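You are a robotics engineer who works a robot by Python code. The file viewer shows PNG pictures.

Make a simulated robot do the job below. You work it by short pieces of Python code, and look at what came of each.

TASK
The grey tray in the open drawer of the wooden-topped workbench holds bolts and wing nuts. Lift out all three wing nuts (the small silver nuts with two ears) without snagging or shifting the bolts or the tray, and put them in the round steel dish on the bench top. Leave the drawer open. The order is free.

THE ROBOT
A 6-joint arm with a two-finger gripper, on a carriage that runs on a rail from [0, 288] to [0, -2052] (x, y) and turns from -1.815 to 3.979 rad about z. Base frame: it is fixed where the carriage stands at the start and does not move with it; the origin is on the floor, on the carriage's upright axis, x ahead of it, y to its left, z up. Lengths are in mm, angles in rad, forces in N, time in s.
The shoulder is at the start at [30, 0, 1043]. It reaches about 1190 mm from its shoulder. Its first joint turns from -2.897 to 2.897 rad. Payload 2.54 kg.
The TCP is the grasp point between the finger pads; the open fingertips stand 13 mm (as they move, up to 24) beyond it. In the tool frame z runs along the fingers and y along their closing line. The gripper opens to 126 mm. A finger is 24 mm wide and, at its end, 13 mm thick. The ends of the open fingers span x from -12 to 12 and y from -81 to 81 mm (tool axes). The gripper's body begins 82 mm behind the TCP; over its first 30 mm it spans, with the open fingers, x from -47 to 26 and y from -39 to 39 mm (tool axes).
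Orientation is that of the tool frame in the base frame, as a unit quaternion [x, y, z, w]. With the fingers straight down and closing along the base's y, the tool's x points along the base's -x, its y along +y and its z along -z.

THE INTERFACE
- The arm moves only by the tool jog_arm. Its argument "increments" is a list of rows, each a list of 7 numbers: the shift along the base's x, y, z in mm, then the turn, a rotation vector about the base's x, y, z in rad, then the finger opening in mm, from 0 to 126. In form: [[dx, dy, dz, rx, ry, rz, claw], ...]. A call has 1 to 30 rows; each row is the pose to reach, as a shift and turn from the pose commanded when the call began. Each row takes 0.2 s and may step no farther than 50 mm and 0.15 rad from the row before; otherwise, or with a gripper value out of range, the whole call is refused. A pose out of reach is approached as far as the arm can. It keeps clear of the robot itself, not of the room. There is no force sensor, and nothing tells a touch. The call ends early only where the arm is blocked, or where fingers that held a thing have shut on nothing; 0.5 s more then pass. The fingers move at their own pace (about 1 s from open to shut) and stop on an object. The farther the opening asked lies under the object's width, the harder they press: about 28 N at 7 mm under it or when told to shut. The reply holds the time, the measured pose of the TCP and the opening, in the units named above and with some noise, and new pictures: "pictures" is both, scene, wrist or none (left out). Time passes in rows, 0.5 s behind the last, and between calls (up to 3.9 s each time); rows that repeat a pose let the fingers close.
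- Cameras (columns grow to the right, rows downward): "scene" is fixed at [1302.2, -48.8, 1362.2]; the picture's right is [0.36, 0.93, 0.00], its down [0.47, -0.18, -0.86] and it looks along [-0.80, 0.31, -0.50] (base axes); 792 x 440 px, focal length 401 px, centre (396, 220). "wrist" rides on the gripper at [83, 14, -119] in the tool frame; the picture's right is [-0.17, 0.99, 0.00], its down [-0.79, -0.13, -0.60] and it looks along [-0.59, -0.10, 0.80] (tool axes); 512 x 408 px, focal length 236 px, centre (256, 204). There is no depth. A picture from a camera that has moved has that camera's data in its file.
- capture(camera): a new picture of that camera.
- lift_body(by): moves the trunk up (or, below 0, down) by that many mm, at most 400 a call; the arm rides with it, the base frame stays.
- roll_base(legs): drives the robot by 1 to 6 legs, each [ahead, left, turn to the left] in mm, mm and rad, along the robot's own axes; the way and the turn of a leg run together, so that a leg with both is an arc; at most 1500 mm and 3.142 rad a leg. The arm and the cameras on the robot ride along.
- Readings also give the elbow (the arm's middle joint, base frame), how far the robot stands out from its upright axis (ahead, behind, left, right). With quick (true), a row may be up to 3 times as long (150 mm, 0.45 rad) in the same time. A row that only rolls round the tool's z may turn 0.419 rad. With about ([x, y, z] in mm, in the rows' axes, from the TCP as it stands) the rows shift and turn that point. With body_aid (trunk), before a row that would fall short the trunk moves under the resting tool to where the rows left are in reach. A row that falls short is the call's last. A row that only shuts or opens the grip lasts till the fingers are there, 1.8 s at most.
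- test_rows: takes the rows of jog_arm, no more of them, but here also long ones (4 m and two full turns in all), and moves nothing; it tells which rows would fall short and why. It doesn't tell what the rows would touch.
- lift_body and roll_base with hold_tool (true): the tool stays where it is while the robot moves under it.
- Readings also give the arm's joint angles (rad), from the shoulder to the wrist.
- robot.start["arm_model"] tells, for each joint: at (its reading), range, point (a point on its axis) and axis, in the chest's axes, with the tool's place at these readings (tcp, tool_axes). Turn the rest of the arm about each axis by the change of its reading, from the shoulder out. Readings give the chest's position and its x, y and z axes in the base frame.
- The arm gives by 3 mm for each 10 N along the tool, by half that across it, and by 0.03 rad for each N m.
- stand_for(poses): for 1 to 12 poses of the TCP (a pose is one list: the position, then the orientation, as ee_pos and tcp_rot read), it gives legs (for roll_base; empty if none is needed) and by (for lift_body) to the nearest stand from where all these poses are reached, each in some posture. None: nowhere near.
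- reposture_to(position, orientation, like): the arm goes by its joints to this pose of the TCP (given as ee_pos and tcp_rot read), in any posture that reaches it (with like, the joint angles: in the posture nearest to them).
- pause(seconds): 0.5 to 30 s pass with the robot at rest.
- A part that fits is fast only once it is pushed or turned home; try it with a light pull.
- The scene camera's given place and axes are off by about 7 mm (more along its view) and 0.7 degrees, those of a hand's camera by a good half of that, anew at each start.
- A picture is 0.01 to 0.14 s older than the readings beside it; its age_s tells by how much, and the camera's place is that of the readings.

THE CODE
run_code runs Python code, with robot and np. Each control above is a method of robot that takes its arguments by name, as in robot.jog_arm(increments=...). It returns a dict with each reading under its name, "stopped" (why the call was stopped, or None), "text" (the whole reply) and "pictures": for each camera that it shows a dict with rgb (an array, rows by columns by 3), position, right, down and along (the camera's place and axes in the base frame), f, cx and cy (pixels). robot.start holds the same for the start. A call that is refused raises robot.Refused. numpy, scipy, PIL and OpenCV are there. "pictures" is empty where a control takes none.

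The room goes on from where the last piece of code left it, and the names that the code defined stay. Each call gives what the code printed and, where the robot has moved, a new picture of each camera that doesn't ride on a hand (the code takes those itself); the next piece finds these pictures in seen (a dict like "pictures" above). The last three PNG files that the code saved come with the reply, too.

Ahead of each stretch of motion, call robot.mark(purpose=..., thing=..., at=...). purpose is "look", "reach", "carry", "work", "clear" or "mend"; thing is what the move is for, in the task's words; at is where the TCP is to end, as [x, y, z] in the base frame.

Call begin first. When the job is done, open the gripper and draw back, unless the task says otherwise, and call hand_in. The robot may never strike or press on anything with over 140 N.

Request:
begin()

```text
The code runs in /workdir/runs/start0.
t: 0.0
ee_pos: [501.5, -29.0, 1215.1]
tcp_rot: [0.0, 1.0, 0.0, 0.0]
finger_gap: 124.6
joint angles: [0.065, -0.086, 0.0, 1.663, 0.0, 1.571, -0.065]
elbow: [-8.8, 2.1, 1489.5]
trunk travel left (down, up): [-263.0, 227.0]
robot x, y, heading: [-0.6, 0.2, -0.003]
stands out: [549.0, 238.0, 518.0, 2282.0]
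chest position: [-0.4, 1.0, 1043.5]
chest axes: [[1.0, 0.0, 0.0], [0.0, 1.0, 0.0], [0.0, 0.0, 1.0]]
at 0 s; pictures: scene
```

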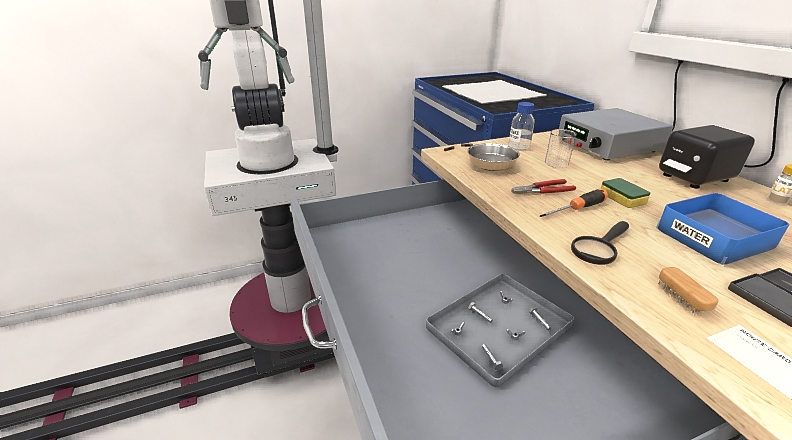

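```python
from PIL import Image
import cv2, json
print({k:v for k,v in robot.start.items() if k not in ('pictures',)})
s=robot.capture(camera='scene'); w=robot.capture(camera='wrist')
print(s.keys())
S=s['pictures']['scene']; W=w['pictures']['wrist']
for P in (S,W): print({k:v for k,v in P.items() if k!='rgb'})
Image.fromarray(S['rgb']).resize((1584,880),Image.LANCZOS).save('s.png')
Image.fromarray(S['rgb'][260:400,410:590]).resize((1260,980),Image.BICUBIC).save('s2.png')
Image.fromarray(W['rgb']).resize((1024,816),Image.LANCZOS).save('w.png')
```

```text
{'stopped': None, 'text': 't: 0.0\nee_pos: [501.5, -29.0, 1215.1]\ntcp_rot: [0.0, 1.0, 0.0, 0.0]\nfinger_gap: 124.6\njoint angles: [0.065, -0.086, 0.0, 1.663, 0.0, 1.571, -0.065]\nelbow: [-8.8, 2.1, 1489.5]\ntrunk travel left (down, up): [-263.0, 227.0]\nrobot x, y, heading: [-0.6, 0.2, -0.003]\nstands out: [549.0, 238.0, 518.0, 2282.0]\nchest position: [-0.4, 1.0, 1043.5]\nchest axes: [[1.0, 0.0, 0.0], [0.0, 1.0, 0.0], [0.0, 0.0, 1.0]]', 't': 0.0, 'ee_pos': [501.5, -29.0, 1215.1], 'tcp_rot': [0.0, 1.0, 0.0, 0.0], 'finger_gap': 124.6, 'joint angles': [0.065, -0.086, 0.0, 1.663, 0.0, 1.571, -0.065], 'elbow': [-8.8, 2.1, 1489.5], 'trunk travel left (down, up)': [-263.0, 227.0], 'robot x, y, heading': [-0.6, 0.2, -0.003], 'stands out': [549.0, 238.0, 518.0, 2282.0], 'chest position': [-0.4, 1.0, 1043.5], 'chest axes': [[1.0, 0.0, 0.0], [0.0, 1.0, 0.0], [0.0, 0.0, 1.0]], 'arm_model': {'at': [0.06405, -0.085, 0.0, 1.6626, 0.0, 1.5708, -0.06405], 'range': [[-2.86234, 2.86234], [-0.90757, 1.46608], [0.0, 0.0], [0.48869, 2.9147], [-2.86234, 2.86234], [-2.00713, 2.00713], [-3.00197, 3.00197]], 'point': [[30.0, 0.0, -178.0], [30.0, 0.0, 0.0], [18.6, 0.7, 133.7], [-7.9, 2.4, 445.6], [402.3, -23.9, 407.8], [502.1, -30.3, 407.8], [502.1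, -30.3, 342.8]], 'axis': [[0.0, 0.0, -1.0], [0.0, 0.0, 0.0], [0.0, 0.0, 0.0], [0.0, 0.0, 0.0], [0.998, -0.064, 0.0], [0.064, 0.9979, 0.0], [0.0, 0.0, -1.0]], 'slides': [False, False, False, False, False, False, False], 'tcp': [502.2, -30.3, 172.1], 'tool_axes': [[-1.0, 0.0, 0.0], [0.0, 1.0, 0.0], [0.0, 0.0, -1.0]]}}
dict_keys(['stopped', 'text', 'taken', 'pictures'])
{'position': array([1302.2,  -48.8, 1362.2]), 'right': array([0.3644, 0.9312, 0.    ]), 'down': array([ 0.4698, -0.1838, -0.8634]), 'along': array([-0.8041,  0.3146, -0.5045]), 'f': 401.3, 'cx': 396.0, 'cy': 220.0, 'age_s': 0.029}
{'position': array([ 419.7,  -16.7, 1333.2]), 'right': array([0.1645, 0.9864, 0.0014]), 'down': array([ 0.791 , -0.1328,  0.5972]), 'along': array([ 0.5893, -0.0973, -0.802 ]), 'f': 235.6, 'cx': 256.0, 'cy': 204.0, 'age_s': 0.03}
at 0 s; pictures: s.png, s2.png, w.png
```

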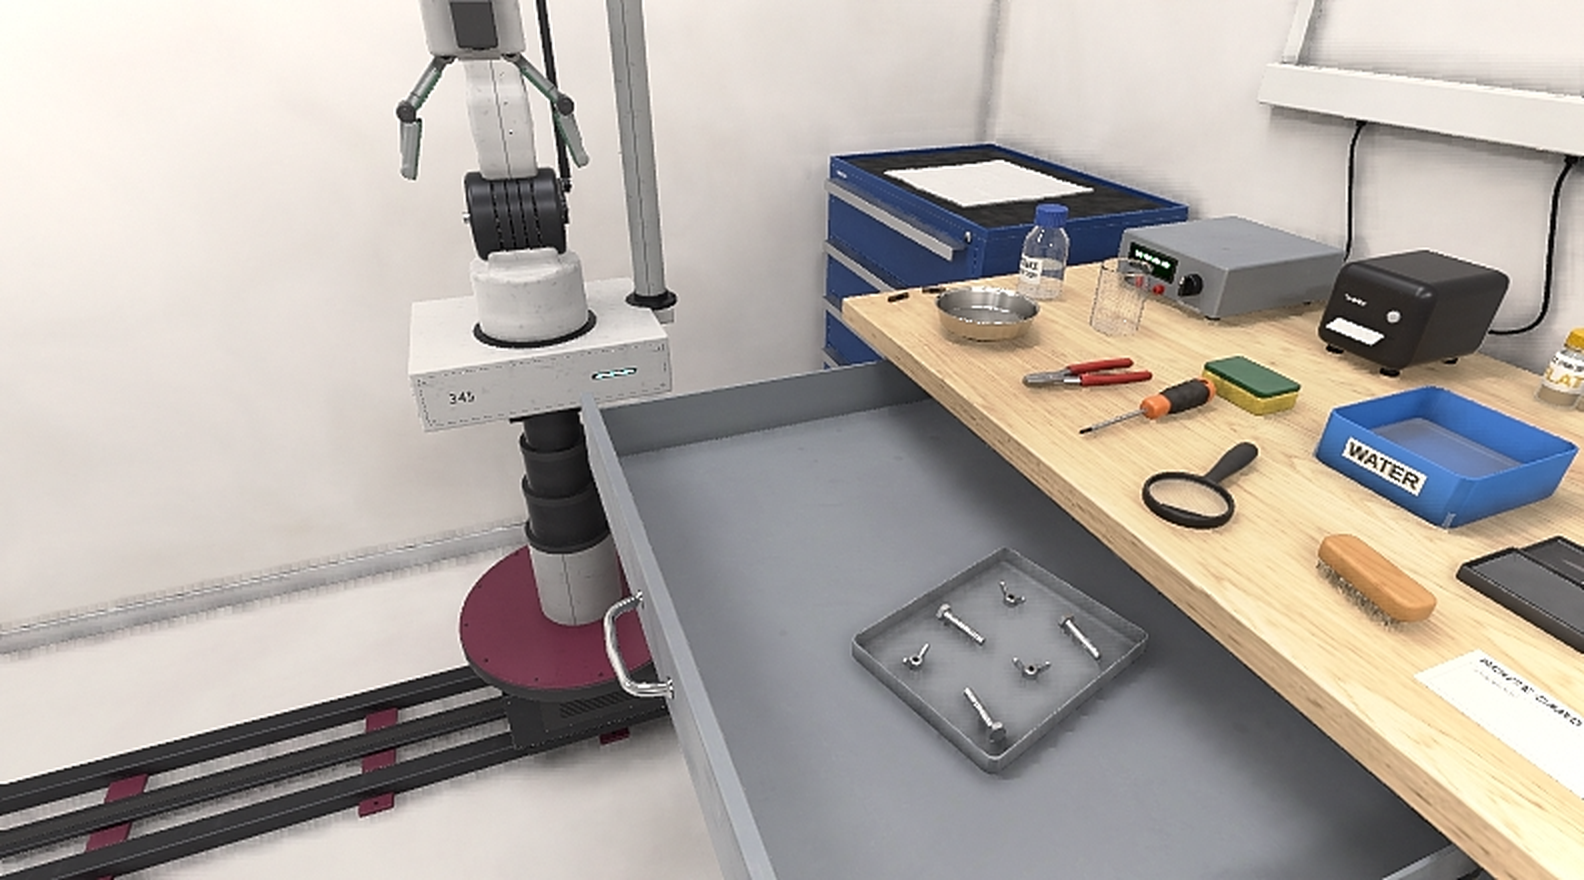

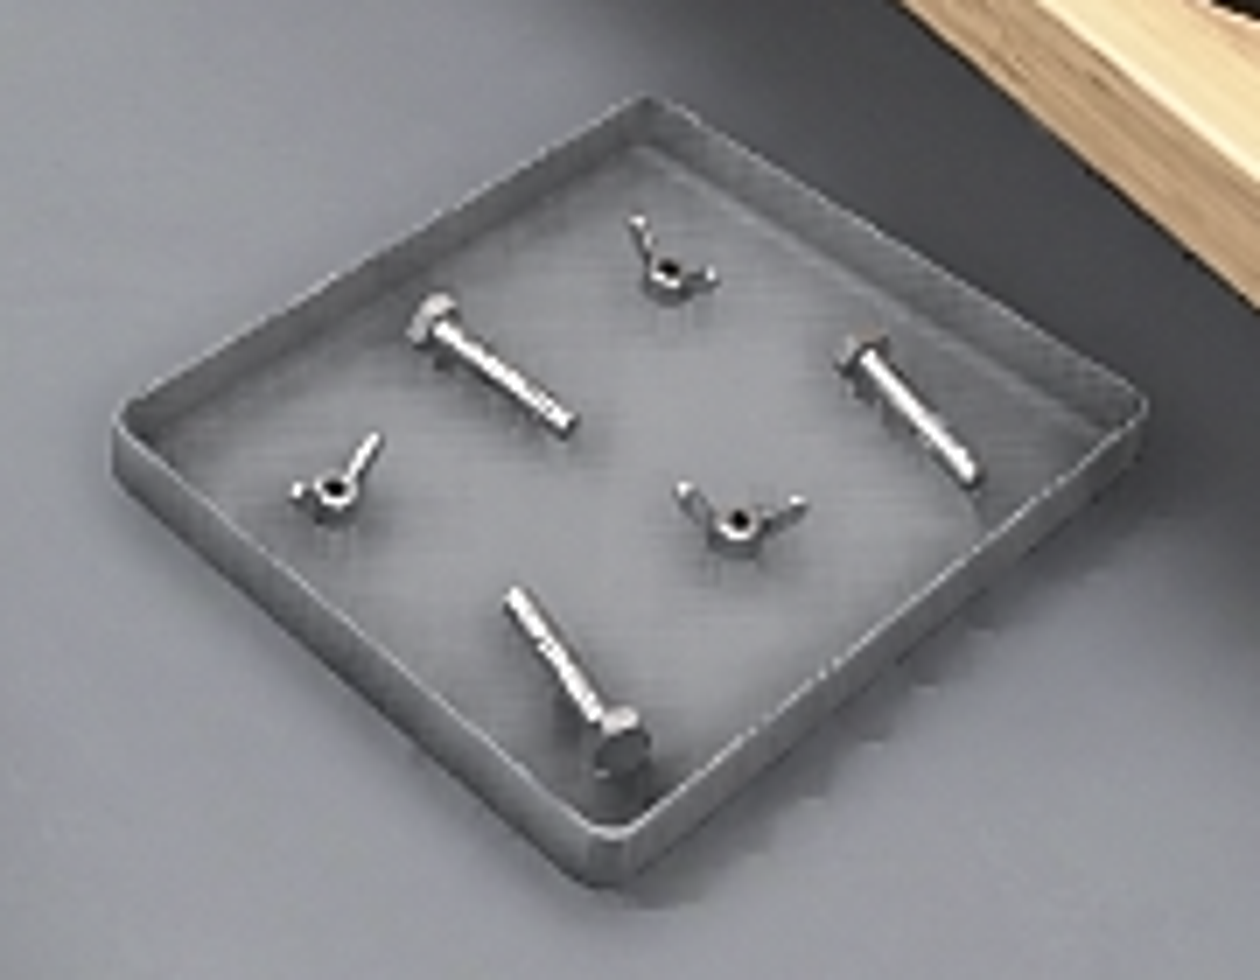

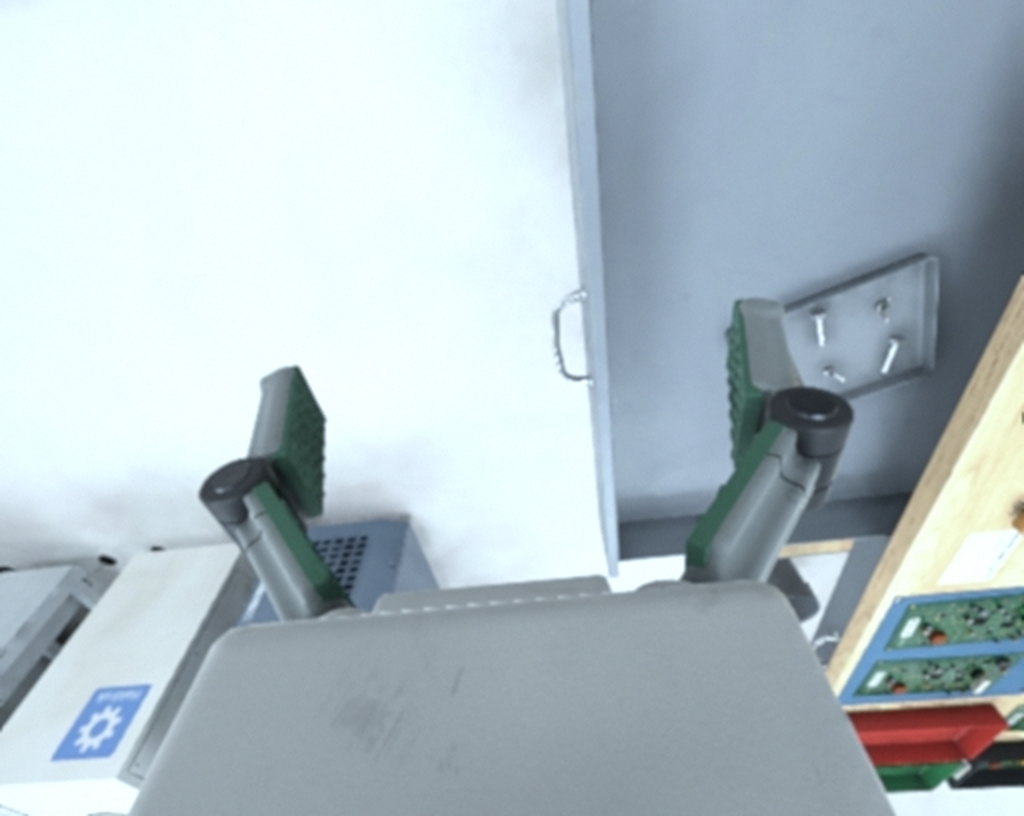

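```python
def ray(P,u,v):
    d=np.array(P['along'])+np.array(P['right'])*(u-P['cx'])/P['f']+np.array(P['down'])*(v-P['cy'])/P['f']
    return np.array(P['position'],float),d/np.linalg.norm(d)
def tri(*obs):
    A=np.zeros((3,3));b=np.zeros(3);rs=[]
    for P,u,v in obs:
        o,d=ray(P,u,v);M=np.eye(3)-np.outer(d,d);A+=M;b+=M@o;rs.append((o,M))
    p=np.linalg.solve(A,b)
    return p.round(1),[round(float(np.linalg.norm(M@(p-o))),1) for o,M in rs]
def onz(P,u,v,z):
    o,d=ray(P,u,v);return (o+d*(z-o[2])/d[2]).round(1)
def proj(P,p):
    q=np.array(p,float)-P['position'];z=q@P['along']
    return np.array([P['cx']+P['f']*(q@P['right'])/z,P['cy']+P['f']*(q@P['down'])/z])
def crop(P,x0,y0,x1,y1,k,name):
    Image.fromarray(P['rgb'][y0:y1,x0:x1]).resize(((x1-x0)*k,(y1-y0)*k),Image.BICUBIC).save(name)
S0,W0=S,W
sc=lambda x,y:(S0,410+x/7,260+y/7)
wc=lambda x,y:(W0,x/2,y/2)
print('far corner',tri(sc(648,95),wc(936,255)))
print('right corner',tri(sc(1145,405),wc(937,372)))
print('nutA',tri(sc(668,272),wc(882,306)))
print('nutB',tri(sc(740,522),wc(831,373)))
print('bolt head',tri(sc(432,316),wc(818,314)))
print('bolt tip',tri(sc(570,426),wc(822,345)))
print('bolt2 head',tri(sc(860,352),wc(896,341)))
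print('bolt2 tip',tri(sc(970,475),wc(885,371)))
print('handle',tri((S0,640/2,598/2),wc(582,294)),tri((S0,668/2,689/2),wc(590,380)))
crop(W0,370,110,500,220,8,'w.png')
crop(S0,410,90,600,200,7,'s.png')
```

```text
far corner (array([691.6, 457.5, 772.8]), [3.6, 3.6])
right corner (array([867.1, 513.1, 773.7]), [0.5, 0.5])
nutA (array([757.7, 421.9, 760.8]), [3.3, 3.3])
nutB (array([854.8, 379.1, 761.9]), [3.0, 3.0])
bolt head (array([752.7, 338.5, 766. ]), [3.4, 3.4])
bolt tip (array([804.6, 355.7, 761.8]), [2.6, 2.6])
bolt2 head (array([812.9, 452.4, 764.9]), [2.9, 2.9])
bolt2 tip (array([863.6, 453.3, 762. ]), [1.9, 1.9])
handle (array([656.3,  32.2, 803.9]), [3.4, 3.4]) (array([782.4,  32.1, 800.3]), [1.8, 1.8])
at 0 s; pictures: w.png, s.png
```

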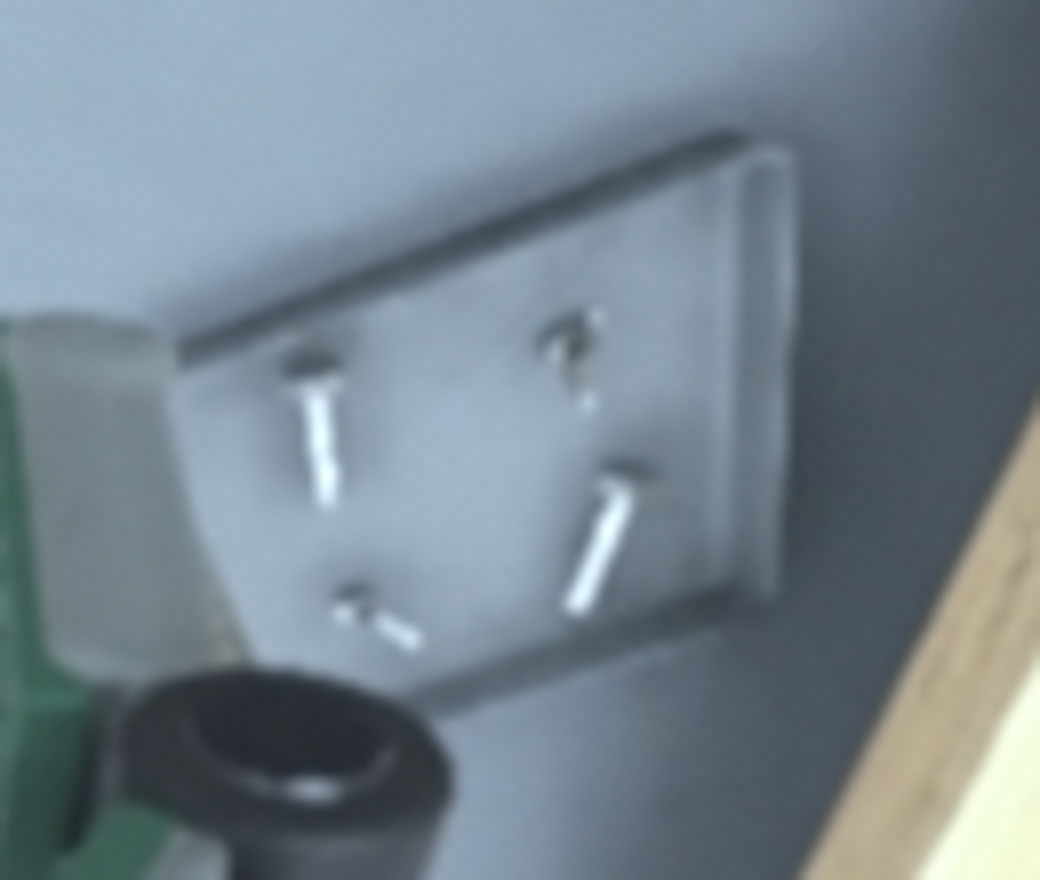

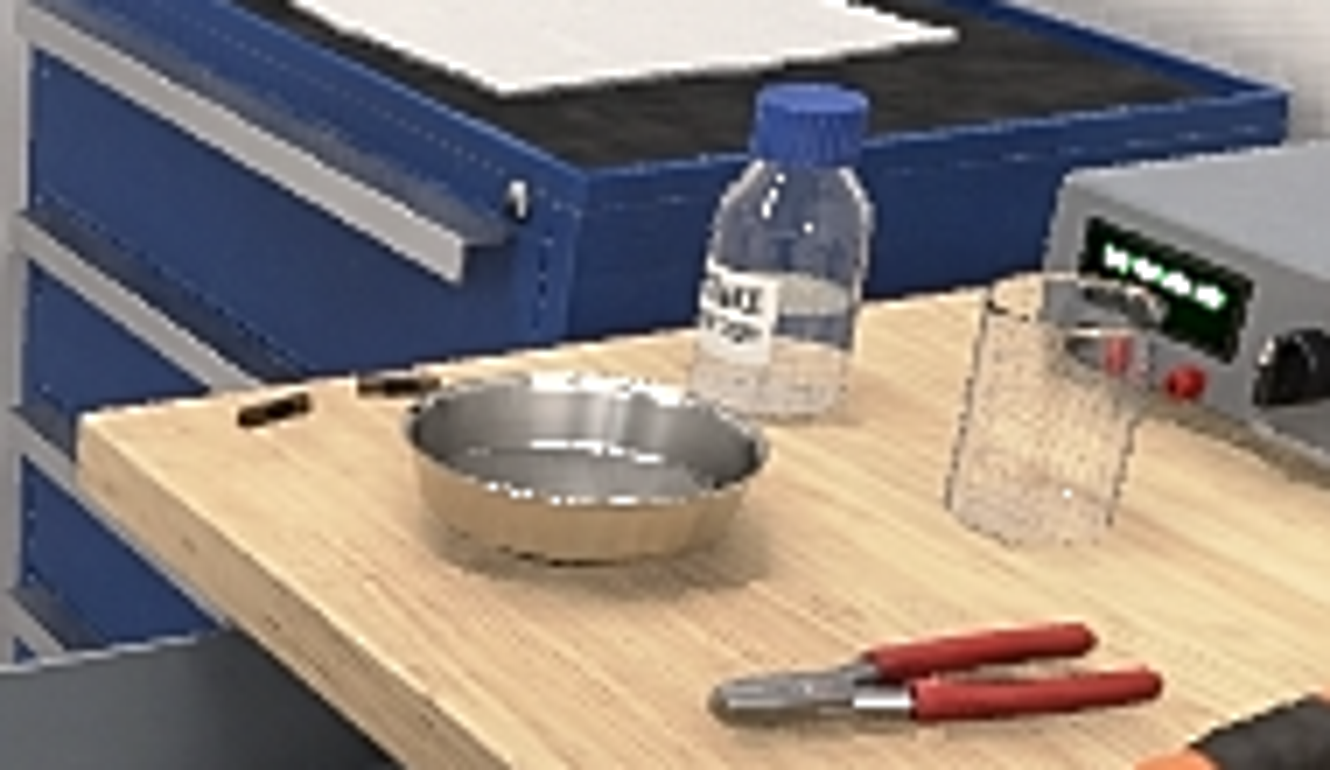

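```python
print('paper',tri((S0,1418/2,676/2),wc(970,532)),tri((S0,1478/2,650/2),wc(1017,528)))
for z in (880,890,900,910):
    print(z,'edge scene',onz(S0,410+85/7,90+418/7,z),onz(S0,410+570/7,90+770/7,z),onz(S0,590,260+205/7,z),'wrist',onz(W0,500,110+650/8,z),onz(W0,370+910/8,220,z))
    print('   dish rim',onz(S0,410+405/7,90+430/7,z+33),onz(S0,410+768/7,90+450/7,z+33),onz(S0,410+587/7,90+438/7,z+33),'front base',onz(S0,410+590/7,90+562/7,z),'bottle',onz(S0,410+770/7,90+395/7,z),'beaker',onz(S0,410+1030/7,90+510/7,z))
for n,(x,y) in dict(A=(668,272),B=(740,522),C=(336,489)).items(): print(n,onz(*sc(x,y),762))
for n,pts in dict(A=[(638,220),(712,274)],B=[(684,488),(798,502)],C=[(297,491),(377,436)]).items():
    a,b=[onz(*sc(x,y),772) for x,y in pts];print(n,a,b,np.linalg.norm(a-b),np.degrees(np.arctan2(*(b-a)[1::-1])),(a+b)/2)
for x,y in [(648,95),(1145,405),(610,835),(115,420)]: print(onz(*sc(x,y),773))
print('drawer front top',tri((S0,385,438),wc(600,420)),onz(S0,293,201,850),onz(S0,380,438,850),onz(W0,613/2,572/2,850),onz(W0,580/2,0,850))
crop(W0,380,120,512,400,4,'w.png')
```

```text
paper (array([1070.5,  547.6,  898.9]), [4.0, 4.0]) (array([1071.4,  610.8,  901.3]), [6.1, 6.1])
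880 edge scene [124.8 507.3 880. ] [528.1 520.9 880. ] [898.8 492.  880. ] wrist [809.8 490.1 880. ] [897.9 488.4 880. ]
   dish rim [271.4 596.4 913. ] [351.3 732.7 913. ] [309.7 666.8 913. ] front base [364.5 637.1 880. ] bottle [219.1 837.1 880. ] beaker [386.4 854.4 880. ]
890 edge scene [149.2 495.8 890. ] [544.1 509.1 890. ] [907.1 480.8 890. ] wrist [801.2 479.  890. ] [887.4 477.3 890. ]
   dish rim [294.4 582.1 923. ] [372.4 715.3 923. ] [331.8 650.8 923. ] front base [384.  622.8 890. ] bottle [241.6 818.7 890. ] beaker [405.4 835.7 890. ]
900 edge scene [173.6 484.3 900. ] [560.2 497.3 900. ] [915.5 469.6 900. ] wrist [792.6 467.8 900. ] [876.8 466.2 900. ]
   dish rim [317.3 567.7 933. ] [393.6 698.  933. ] [353.9 634.9 933. ] front base [403.4 608.6 900. ] bottle [264.  800.3 900. ] beaker [424.4 817.  900. ]
910 edge scene [198.  472.7 910. ] [576.2 485.4 910. ] [923.9 458.4 910. ] wrist [784.  456.6 910. ] [866.3 455.  910. ]
   dish rim [340.3 553.3 943. ] [414.8 680.6 943. ] [375.9 619.  943. ] front base [422.9 594.4 910. ] bottle [286.5 781.9 910. ] beaker [443.4 798.2 910. ]
A [757.  425.2 762. ]
B [853.6 382.7 762. ]
C [800.6 281.9 762. ]
A [741.7 422.8 772. ] [771.8 429.5 772. ] 30.836666486505873 12.54896098989376 [756.75 426.15 772.  ]
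B [844.6 368.5 772. ] [860.8 395.3 772. ] 31.315810703221437 58.84797761916014 [852.7 381.9 772. ]
C [805.6 265.7 772. ] [794.9 297.6 772. ] 33.646693745448495 108.54264752975055 [800.25 281.65 772.  ]
[689.4 462.1 773. ]
[866.9 513.  773. ]
[936.5 282.5 773. ]
[762.3 229.1 773. ]
drawer front top (array([928.8,  63.5, 711. ]), [14.1, 14.1]) [285.9  44.3 850. ] [1005.8   44.7  850. ] [1151.9   38.6  850. ] [393.4  41.9 850. ]
at 0 s; pictures: w.png
```

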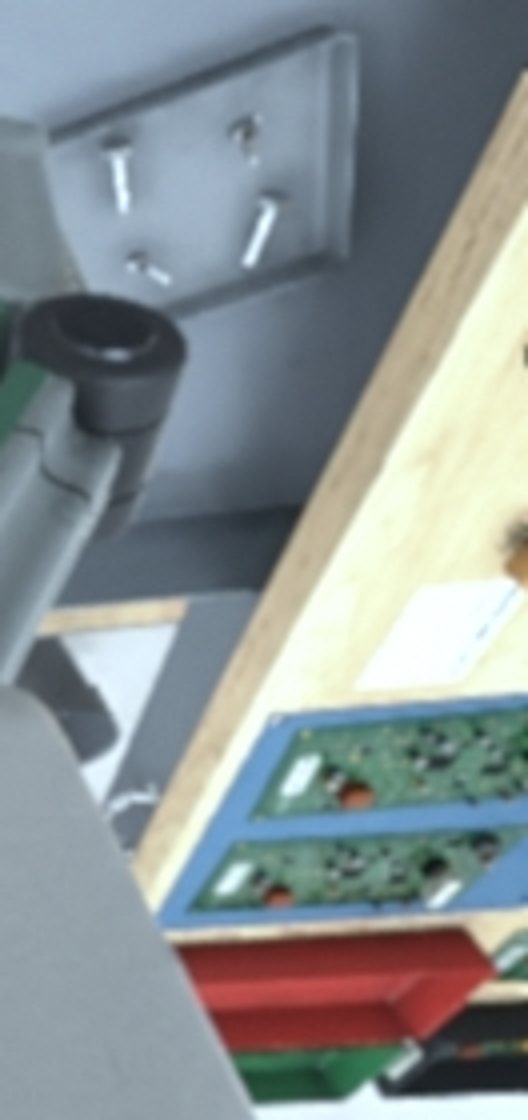

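```python
from scipy.spatial.transform import Rotation as R, Slerp
R0=R.from_quat([0,1,0,0])
def ori(yaw,tilt=0,tdir=-90):
    # lean the hand's body toward azimuth tdir by tilt degrees
    ax=np.array([-np.sin(np.radians(tdir)),np.cos(np.radians(tdir)),0])
    return R.from_rotvec(ax*np.radians(tilt))*R.from_euler('z',yaw,degrees=True)*R0
cmd=dict(p=np.array([501.5,-29.0,1215.1]),r=R0,g=126.)
def row(p,r,g): return [*map(float,np.array(p)-cmd['p']),*map(float,(r*cmd['r'].inv()).as_rotvec()),float(g)]
for n,p,r in [('C',[800,282,778],ori(108.5)),('B',[853,381,778],ori(59)),('A',[757,422,778],ori(12.5,8)),('dish',[354,635,935],ori(90))]:
    t=robot.test_rows(increments=[row(np.array(p)+[0,0,220],r,40),row(p,r,40)])
    print(n,t['text'])
for n,(x,y) in dict(b1h=(432,316),b1t=(570,426),b2h=(860,352),b2t=(970,475),b3t=(513,595),b3h=(620,740)).items(): print(n,onz(*sc(x,y),761))
```

```text
C every row is in reach
B every row is in reach
A every row is in reach
dish would fall short: row 1, 2 (row 1: the arm would meet the robot's body; short by 108.0 mm and 0.244 rad; another posture of the arm reaches the last pose; with body_aid the robot looks for a place from which the rows are in reach)
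b1h [746.5 345.7 761. ]
b1t [802.8 359.4 761. ]
b2h [808.2 459.5 761. ]
b2t [862.  456.6 761. ]
b3t [852.5 308.7 761. ]
b3h [905.  308.3 761. ]
at 0 s; pictures: scene
```

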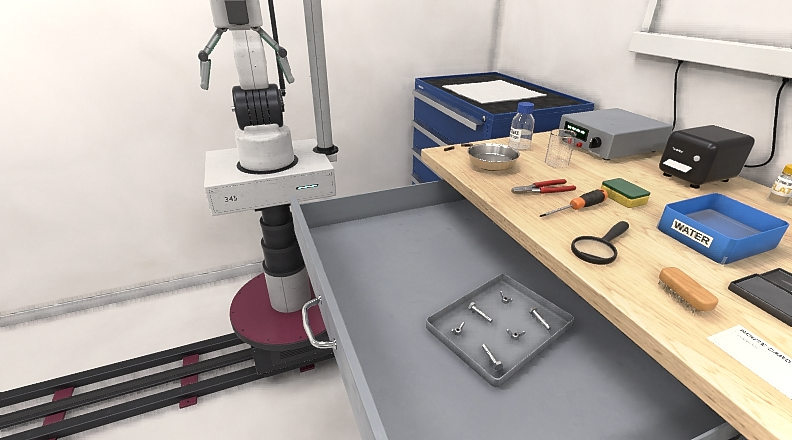

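```python
for yaw in (0,45,90):
  for zz in (980,1030):
    t=robot.test_rows(increments=[row([800,282,980],ori(yaw),40),row([600,450,zz],ori(yaw),40),row([450,560,zz],ori(yaw),40),row([354,635,zz],ori(yaw),40),row([354,635,935],ori(yaw),40)])
    print(yaw,zz,t['text'])
poses=[[800,282,778,*ori(108.5).as_quat()],[853,381,778,*ori(59).as_quat()],[757,422,778,*ori(12.5,8).as_quat()],[354,635,930,*ori(80).as_quat()],[340,650,1000,*ori(80).as_quat()]]
print(robot.stand_for(poses=[list(map(float,p)) for p in poses]))
print(t)
crop(S0,170,0,400,380,3,'s.png')
```

```text
0 980 every row is in reach
0 1030 would fall short: row 4, 5 (row 4: the arm would meet the robot's body; short by 92.0 mm and 0.0 rad; another posture of the arm reaches the last pose; with body_aid the robot looks for a place from which the rows are in reach)
45 980 every row is in reach
45 1030 would fall short: row 4, 5 (row 4: the arm would meet the robot's body; short by 92.0 mm and 0.0 rad; another posture of the arm reaches the last pose; with body_aid the robot looks for a place from which the rows are in reach)
90 980 every row is in reach
90 1030 would fall short: row 4, 5 (row 4: the arm would meet the robot's body; short by 91.0 mm and 0.0 rad; another posture of the arm reaches the last pose; with body_aid the robot looks for a place from which the rows are in reach)
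{'stopped': None, 'text': 'legs: [[0.0, 224.9, 0.0]]\nby: 0.0', 'legs': [[0.0, 224.9, 0.0]], 'by': 0.0, 'pictures': {}}
{'stopped': None, 'text': "would fall short: row 4, 5 (row 4: the arm would meet the robot's body; short by 91.0 mm and 0.0 rad; another posture of the arm reaches the last pose; with body_aid the robot looks for a place from which the rows are in reach)", 'would fall short': "row 4, 5 (row 4: the arm would meet the robot's body; short by 91.0 mm and 0.0 rad; another posture of the arm reaches the last pose; with body_aid the robot looks for a place from which the rows are in reach)", 'pictures': {}}
at 0 s; pictures: scene, s.png
```

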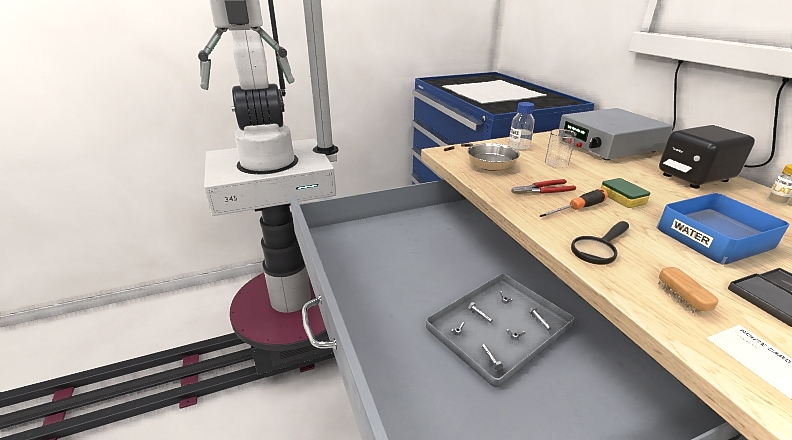

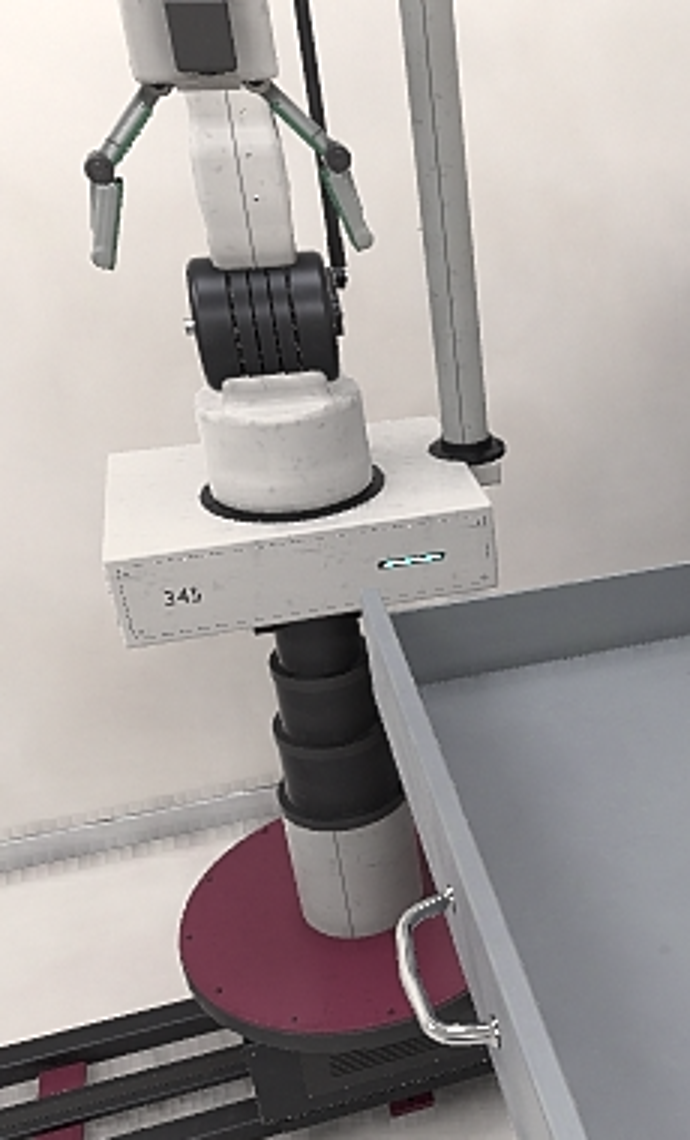

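```python
for x,y in [(390,620),(370,630),(354,635),(340,645),(325,655),(310,660)]:
    out=[]
    for zz in (930,960,980,990,1000,1010,1020):
        t=robot.test_rows(increments=[row([800,282,980],ori(80),40),row([600,450,990],ori(80),40),row([450,560,zz],ori(80),40),row([x,y,zz],ori(80),40)])
        out.append((zz,'ok' if 'every' in t['text'] else 'NO'))
    print(x,y,out)
```

```text
390 620 [(930, 'ok'), (960, 'ok'), (980, 'ok'), (990, 'ok'), (1000, 'ok'), (1010, 'ok'), (1020, 'NO')]
370 630 [(930, 'ok'), (960, 'ok'), (980, 'ok'), (990, 'ok'), (1000, 'ok'), (1010, 'NO'), (1020, 'NO')]
354 635 [(930, 'ok'), (960, 'ok'), (980, 'ok'), (990, 'ok'), (1000, 'NO'), (1010, 'NO'), (1020, 'NO')]
340 645 [(930, 'ok'), (960, 'ok'), (980, 'ok'), (990, 'NO'), (1000, 'NO'), (1010, 'NO'), (1020, 'NO')]
325 655 [(930, 'ok'), (960, 'ok'), (980, 'ok'), (990, 'NO'), (1000, 'NO'), (1010, 'NO'), (1020, 'NO')]
310 660 [(930, 'ok'), (960, 'ok'), (980, 'ok'), (990, 'NO'), (1000, 'NO'), (1010, 'NO'), (1020, 'NO')]
at 0 s; pictures: scene
```

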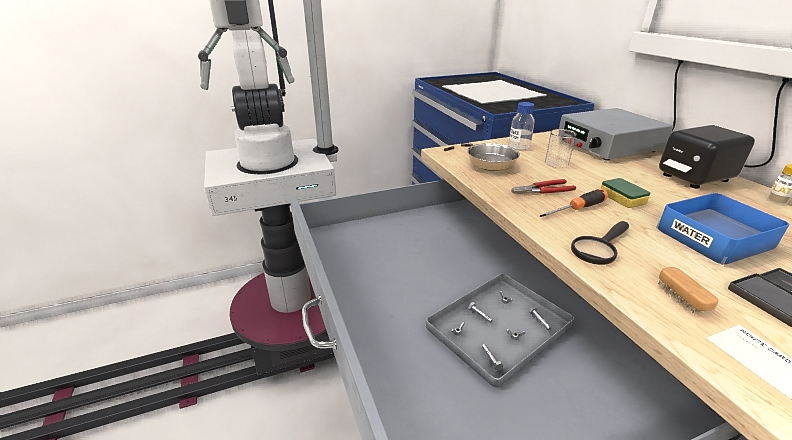

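```python
log=[]
def plan(wps,v=42.,w=0.13,nmin=3):
    # wps: list of (p,r,g); smooth corner-rounded path with eased speed
    P=[cmd['p']]+[np.array(a[0],float) for a in wps]; Rs=[cmd['r']]+[a[1] for a in wps]; G=[cmd['g']]+[a[2] for a in wps]
    c=[max(np.linalg.norm(P[i+1]-P[i])/v,(Rs[i+1]*Rs[i].inv()).magnitude()/w,1e-3) for i in range(len(wps))]
    T=np.r_[0,np.cumsum(c)]
    n=max(nmin,int(np.ceil(T[-1]+2)))
    sp=np.minimum(1,np.minimum(np.arange(1,n+1),np.arange(n,0,-1))/3.)
    s=np.clip(np.cumsum(sp)/sp.sum()*T[-1],0,T[-1])
    sl=Slerp(T,R.concatenate(Rs)); P=np.array(P)
    return [(np.array([np.interp(x,T,P[:,k]) for k in range(3)]),sl(x),float(np.interp(x,T,G))) for x in s]
def go(poses,pics='both',test=True):
    rows=[row(*a) for a in poses]
    if test:
        t=robot.test_rows(increments=rows)
        if 'every' not in t['text']: raise RuntimeError(t['text'])
    o=robot.jog_arm(increments=rows,pictures=pics) if pics else robot.jog_arm(increments=rows)
    cmd.update(p=np.array(poses[-1][0],float),r=poses[-1][1],g=poses[-1][2])
    log.append(o)
    print('stopped',o['stopped'],'t',o['t'],'cmd',cmd['p'].round(1),'ee',o['ee_pos'],'rot err',(R.from_quat(o['tcp_rot'])*cmd['r'].inv()).as_rotvec().round(3),'gap',o['finger_gap'],'chest',o['chest position'])
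    if o['stopped']: print(o['text'])
    return o
def showw(P,name='w.png',k=2,pts=()):
    im=cv2.resize(P['rgb'],None,fx=k,fy=k,interpolation=cv2.INTER_CUBIC)
    for p in pts:
        u=proj(P,p)*k; cv2.drawMarker(im,(int(u[0]),int(u[1])),(255,0,0),cv2.MARKER_CROSS,10,1)
    Image.fromarray(im).save(name)
robot.mark(purpose='reach',thing='wing nut',at=[853,381,779])
o=go(plan([([838,366,960],ori(55),44),([853,381,880],ori(59),36)]))
W1,S1=o['pictures']['wrist'],o['pictures']['scene']
showw(W1,pts=[[854,380,762],[757,423,762],[800,281,762]])
```

```text
stopped None t 4.2 cmd [853. 381. 880.] ee [854.2, 381.3, 878.6] rot err [ 0.002  0.001 -0.001] gap 34.3 chest [-0.4, 1.0, 1043.5]
at 4 s; pictures: scene, w.png
```

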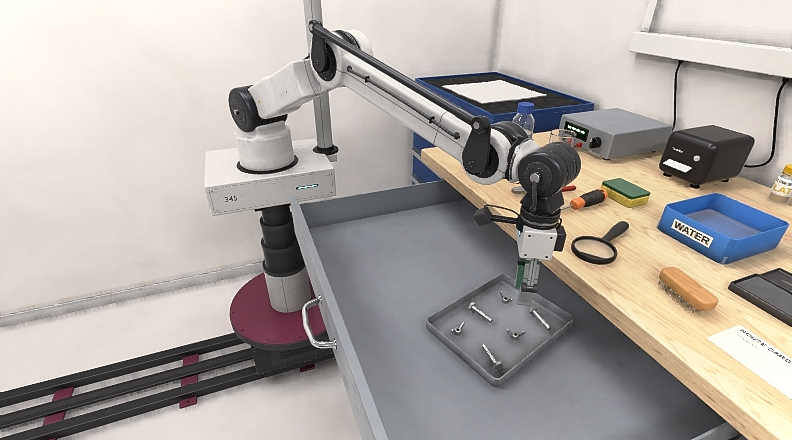

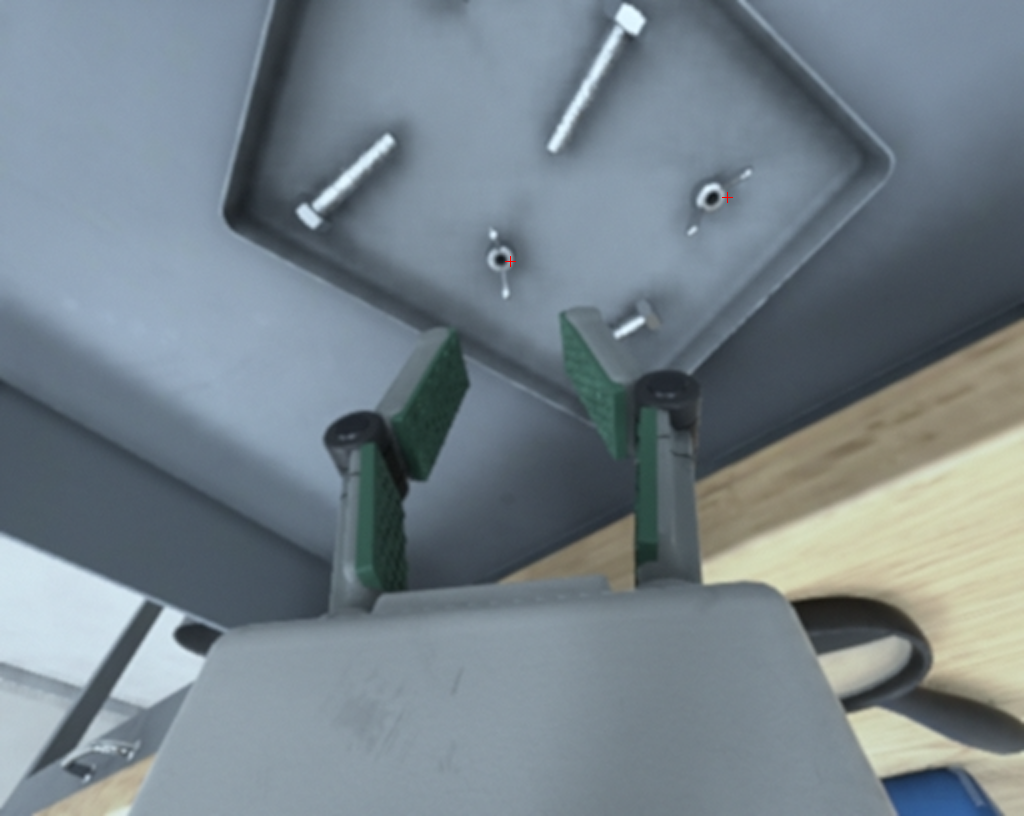

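```python
def avg(cam,n=5):
    Ps=[robot.capture(camera=cam)['pictures'][cam] for _ in range(n)]
    P=dict(Ps[-1]); P['rgb']=np.mean([p['rgb'] for p in Ps],0).round().astype(np.uint8)
    for k in ('position','right','down','along'): P[k]=np.mean([p[k] for p in Ps],0)
    return P
W1=avg('wrist');S1=avg('scene')
print({k:v for k,v in W1.items() if k!='rgb'})
crop(W1,100,0,460,250,4,'w.png')
crop(W1,200,90,330,220,8,'w2.png')
crop(S1,460,190,590,350,7,'s.png')
```

```text
{'position': array([798.6, 317.2, 997.9]), 'right': array([-0.7586,  0.6515, -0.0012]), 'down': array([0.5213, 0.6081, 0.5988]), 'along': array([ 0.3909,  0.4536, -0.8009]), 'f': 235.6, 'cx': 256.0, 'cy': 204.0, 'age_s': 0.054}
at 4 s; pictures: w.png, w2.png, s.png
```

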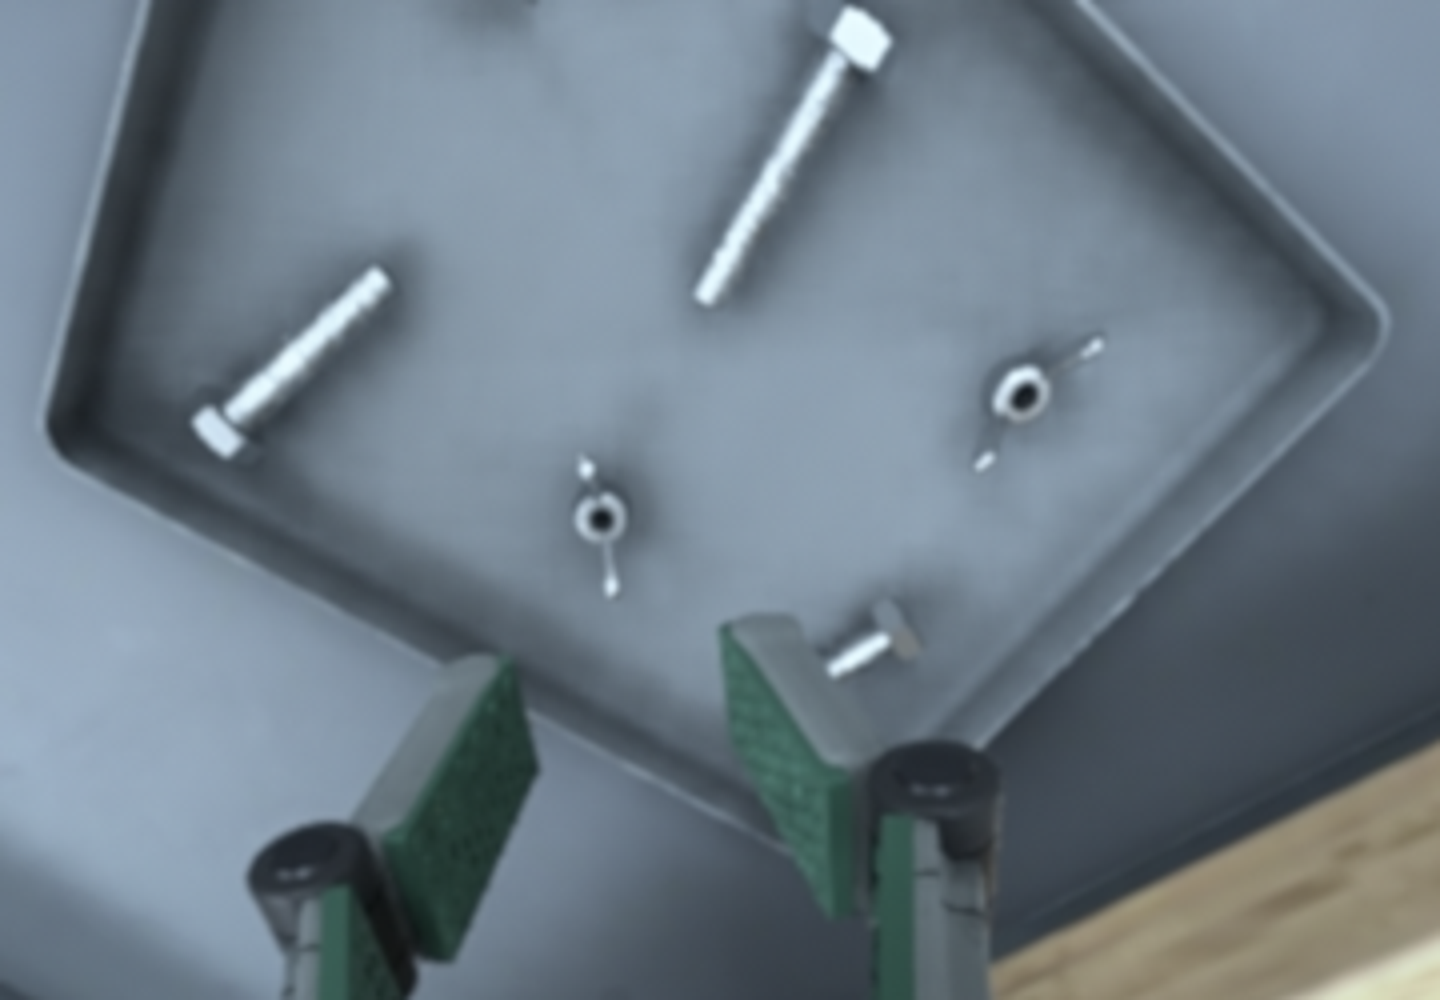

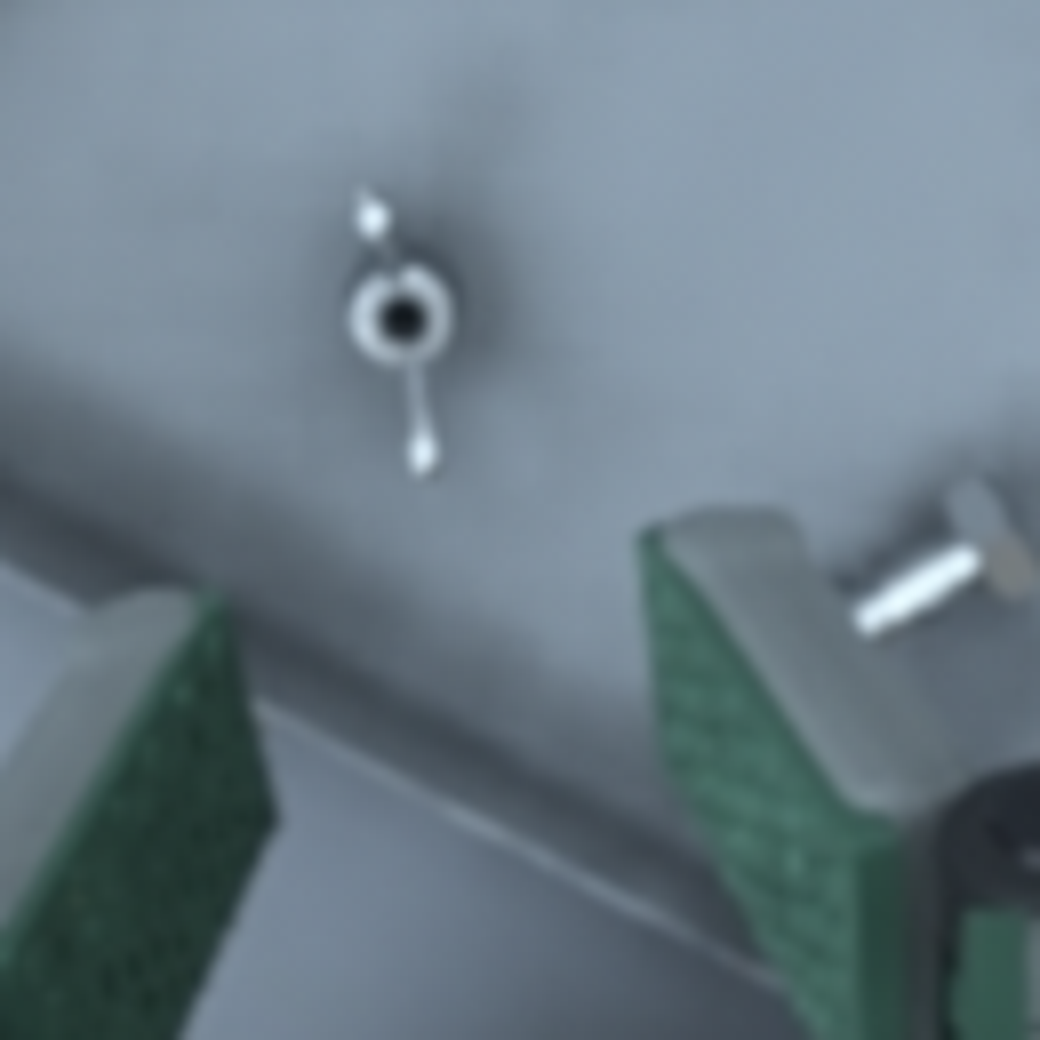

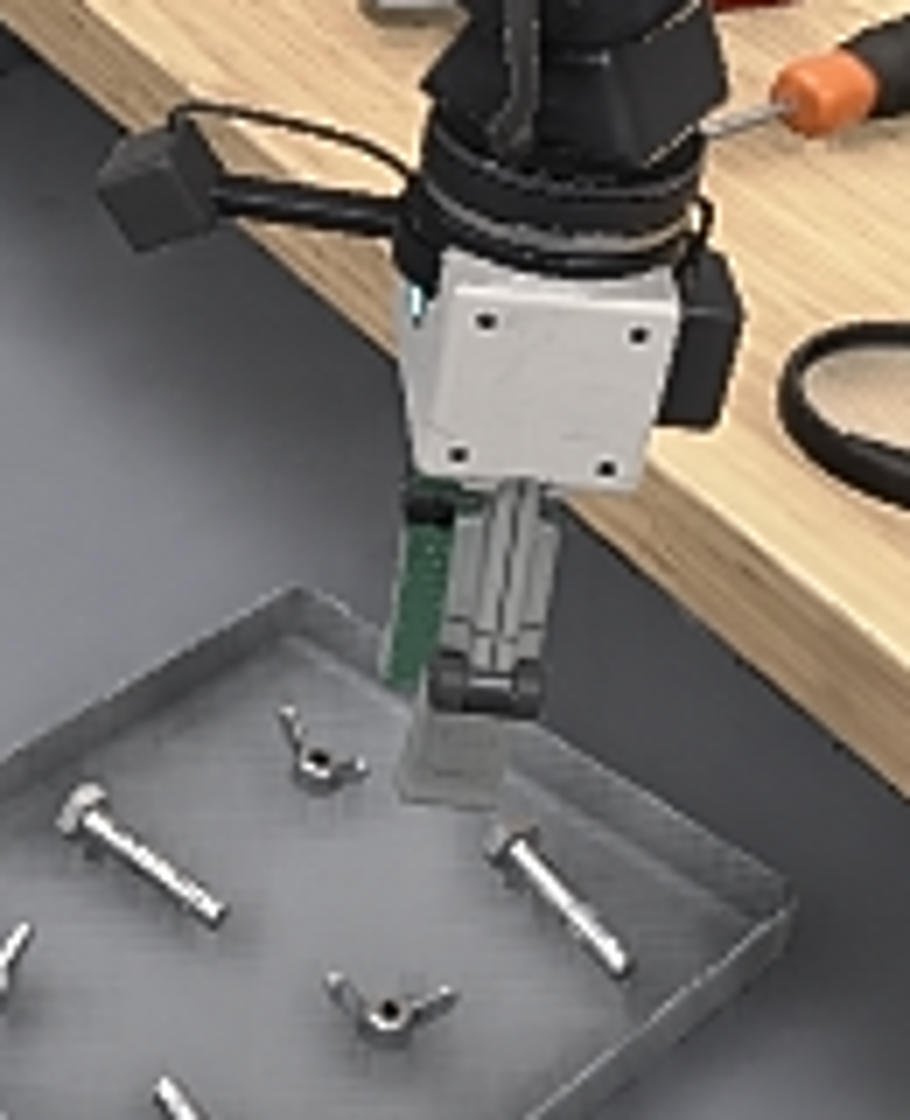

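```python
from scipy.optimize import least_squares
views={'S':dict(P=S0,kind='s'),'W0':dict(P=W0,kind='w'),'W1':dict(P=W1,kind='w')}
def Rc(P): return np.array([P['right'],P['down'],P['along']]).T
# nominal camera in tool frame
Rt0=R0.as_matrix(); camT=Rt0.T@(W0['position']-np.array([501.5,-29.0,1215.1])); camR=Rt0.T@Rc(W0)
Rt1=R.from_quat(log[0]['tcp_rot']).as_matrix(); print(camT,Rt1.T@(W1['position']-np.array(log[0]['ee_pos'])),Rt1.T@(log[0]['pictures']['wrist']['position']-np.array(log[0]['ee_pos'])))
camT=Rt1.T@(log[0]['pictures']['wrist']['position']-np.array(log[0]['ee_pos'])); camR=Rt1.T@Rc(log[0]['pictures']['wrist'])
def toolpose(P):
    Rt=Rc(P)@camR.T; return P['position']-Rt@camT,Rt
print(toolpose(W1)[0],toolpose(W0)[0])
WT=dict(position=camT,right=camR[:,0],down=camR[:,1],along=camR[:,2],f=235.6,cx=256.,cy=204.)
a=lambda x,y:(100+x/4,y/4); b=lambda x,y:(200+x/8,90+y/8); s_=lambda x,y:(410+x/7,260+y/7); w0=lambda x,y:(370+x/8,110+y/8)
def onx(P,u,v,x):
    o,d=ray(P,u,v);return (o+d*(x-o[0])/d[0]).round(1)
print('tips',onx(WT,*b(226,592),12),onx(WT,*b(281,822),-12),onx(WT,*b(636,535),12),onx(WT,*b(660,750),-12))
print('tips z22',onz(WT,*b(226,592),22),onz(WT,*b(281,822),22),onz(WT,*b(636,535),22),onz(WT,*b(660,750),22))
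print('open z13',onz(WT,297/2,366/2,13),onz(WT,326/2,420/2,13),onz(WT,736/2,300/2,13))
obs={'A':{'S':s_(668,270),'W0':w0(570,343),'W1':a(1023,396)},
'B':{'S':s_(740,520),'W0':w0(358,604),'W1':b(403,318)},
'b1t':{'S':s_(568,424),'W0':w0(327,500),'W1':a(706,298)},
'b3t':{'S':s_(512,593),'W1':a(382,277)},
'cfar':{'S':s_(648,95),'W0':w0(790,152),'W1':a(1386,322)},
'cnear':{'S':s_(610,835),'W1':a(54,445)},
'B1':{'S':s_(684,488),'W1':b(372,217)},'B2':{'S':s_(798,502),'W1':b(422,453)},
'A1':{'S':s_(638,220),'W0':w0(597,316),'W1':a(1093,348)},'A2':{'S':s_(712,274),'W0':w0(589,403),'W1':a(984,461)},
'h1':{'S':(320,299),'W0':(291,147)},'h2':{'S':(334,344.5),'W0':(295,190)}}
for n,ob in obs.items(): print(n,tri(*[(views[k]['P'],*uv) for k,uv in ob.items()]))
crop(W0,90,130,440,280,4,'w.png')
crop(S0,190,10,310,100,10,'s.png')
```

```text
[  81.8   12.3 -118.1] [  83.48320885   14.73765262 -119.35667319] [  83.48320885   14.73765262 -119.35667319]
[854.20810301 381.2970549  878.60302919] [ 503.15581211  -30.7494174  1213.74688165]
tips [ 12.  -17.4  28.7] [-12.  -17.8  28.2] [12.  18.3 27.7] [-12.   18.3  31.4]
tips z22 [ 15.2 -15.9  22. ] [ -8.  -16.5  22. ] [14.7 18.2 22. ] [-6.  18.1 22. ]
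open z13 [ 14.7 -69.1  13. ] [ -8.2 -68.7  13. ] [14.8 70.6 13. ]
A (array([759.3, 421. , 761. ]), [4.5, 3.2, 3.7])
B (array([854.8, 377.7, 761. ]), [5.0, 4.5, 2.9])
b1t (array([805.2, 354.5, 762.7]), [3.0, 2.7, 1.6])
b3t (array([856.6, 304.9, 767.5]), [0.1, 0.1])
cfar (array([695.5, 454.7, 774.5]), [4.7, 1.6, 5.1])
cnear (array([937.7, 279.7, 775.7]), [1.3, 1.3])
B1 (array([848.8, 362.5, 778. ]), [1.7, 1.7])
B2 (array([864. , 389. , 776.5]), [2.5, 2.5])
A1 (array([744.7, 418.3, 770.9]), [4.4, 2.6, 3.9])
A2 (array([775.4, 423.8, 772.5]), [4.1, 2.5, 3.3])
h1 (array([656.3,  32.2, 803.9]), [3.4, 3.4])
h2 (array([782.4,  32.1, 800.3]), [1.8, 1.8])
at 4 s; pictures: w.png, s.png
```

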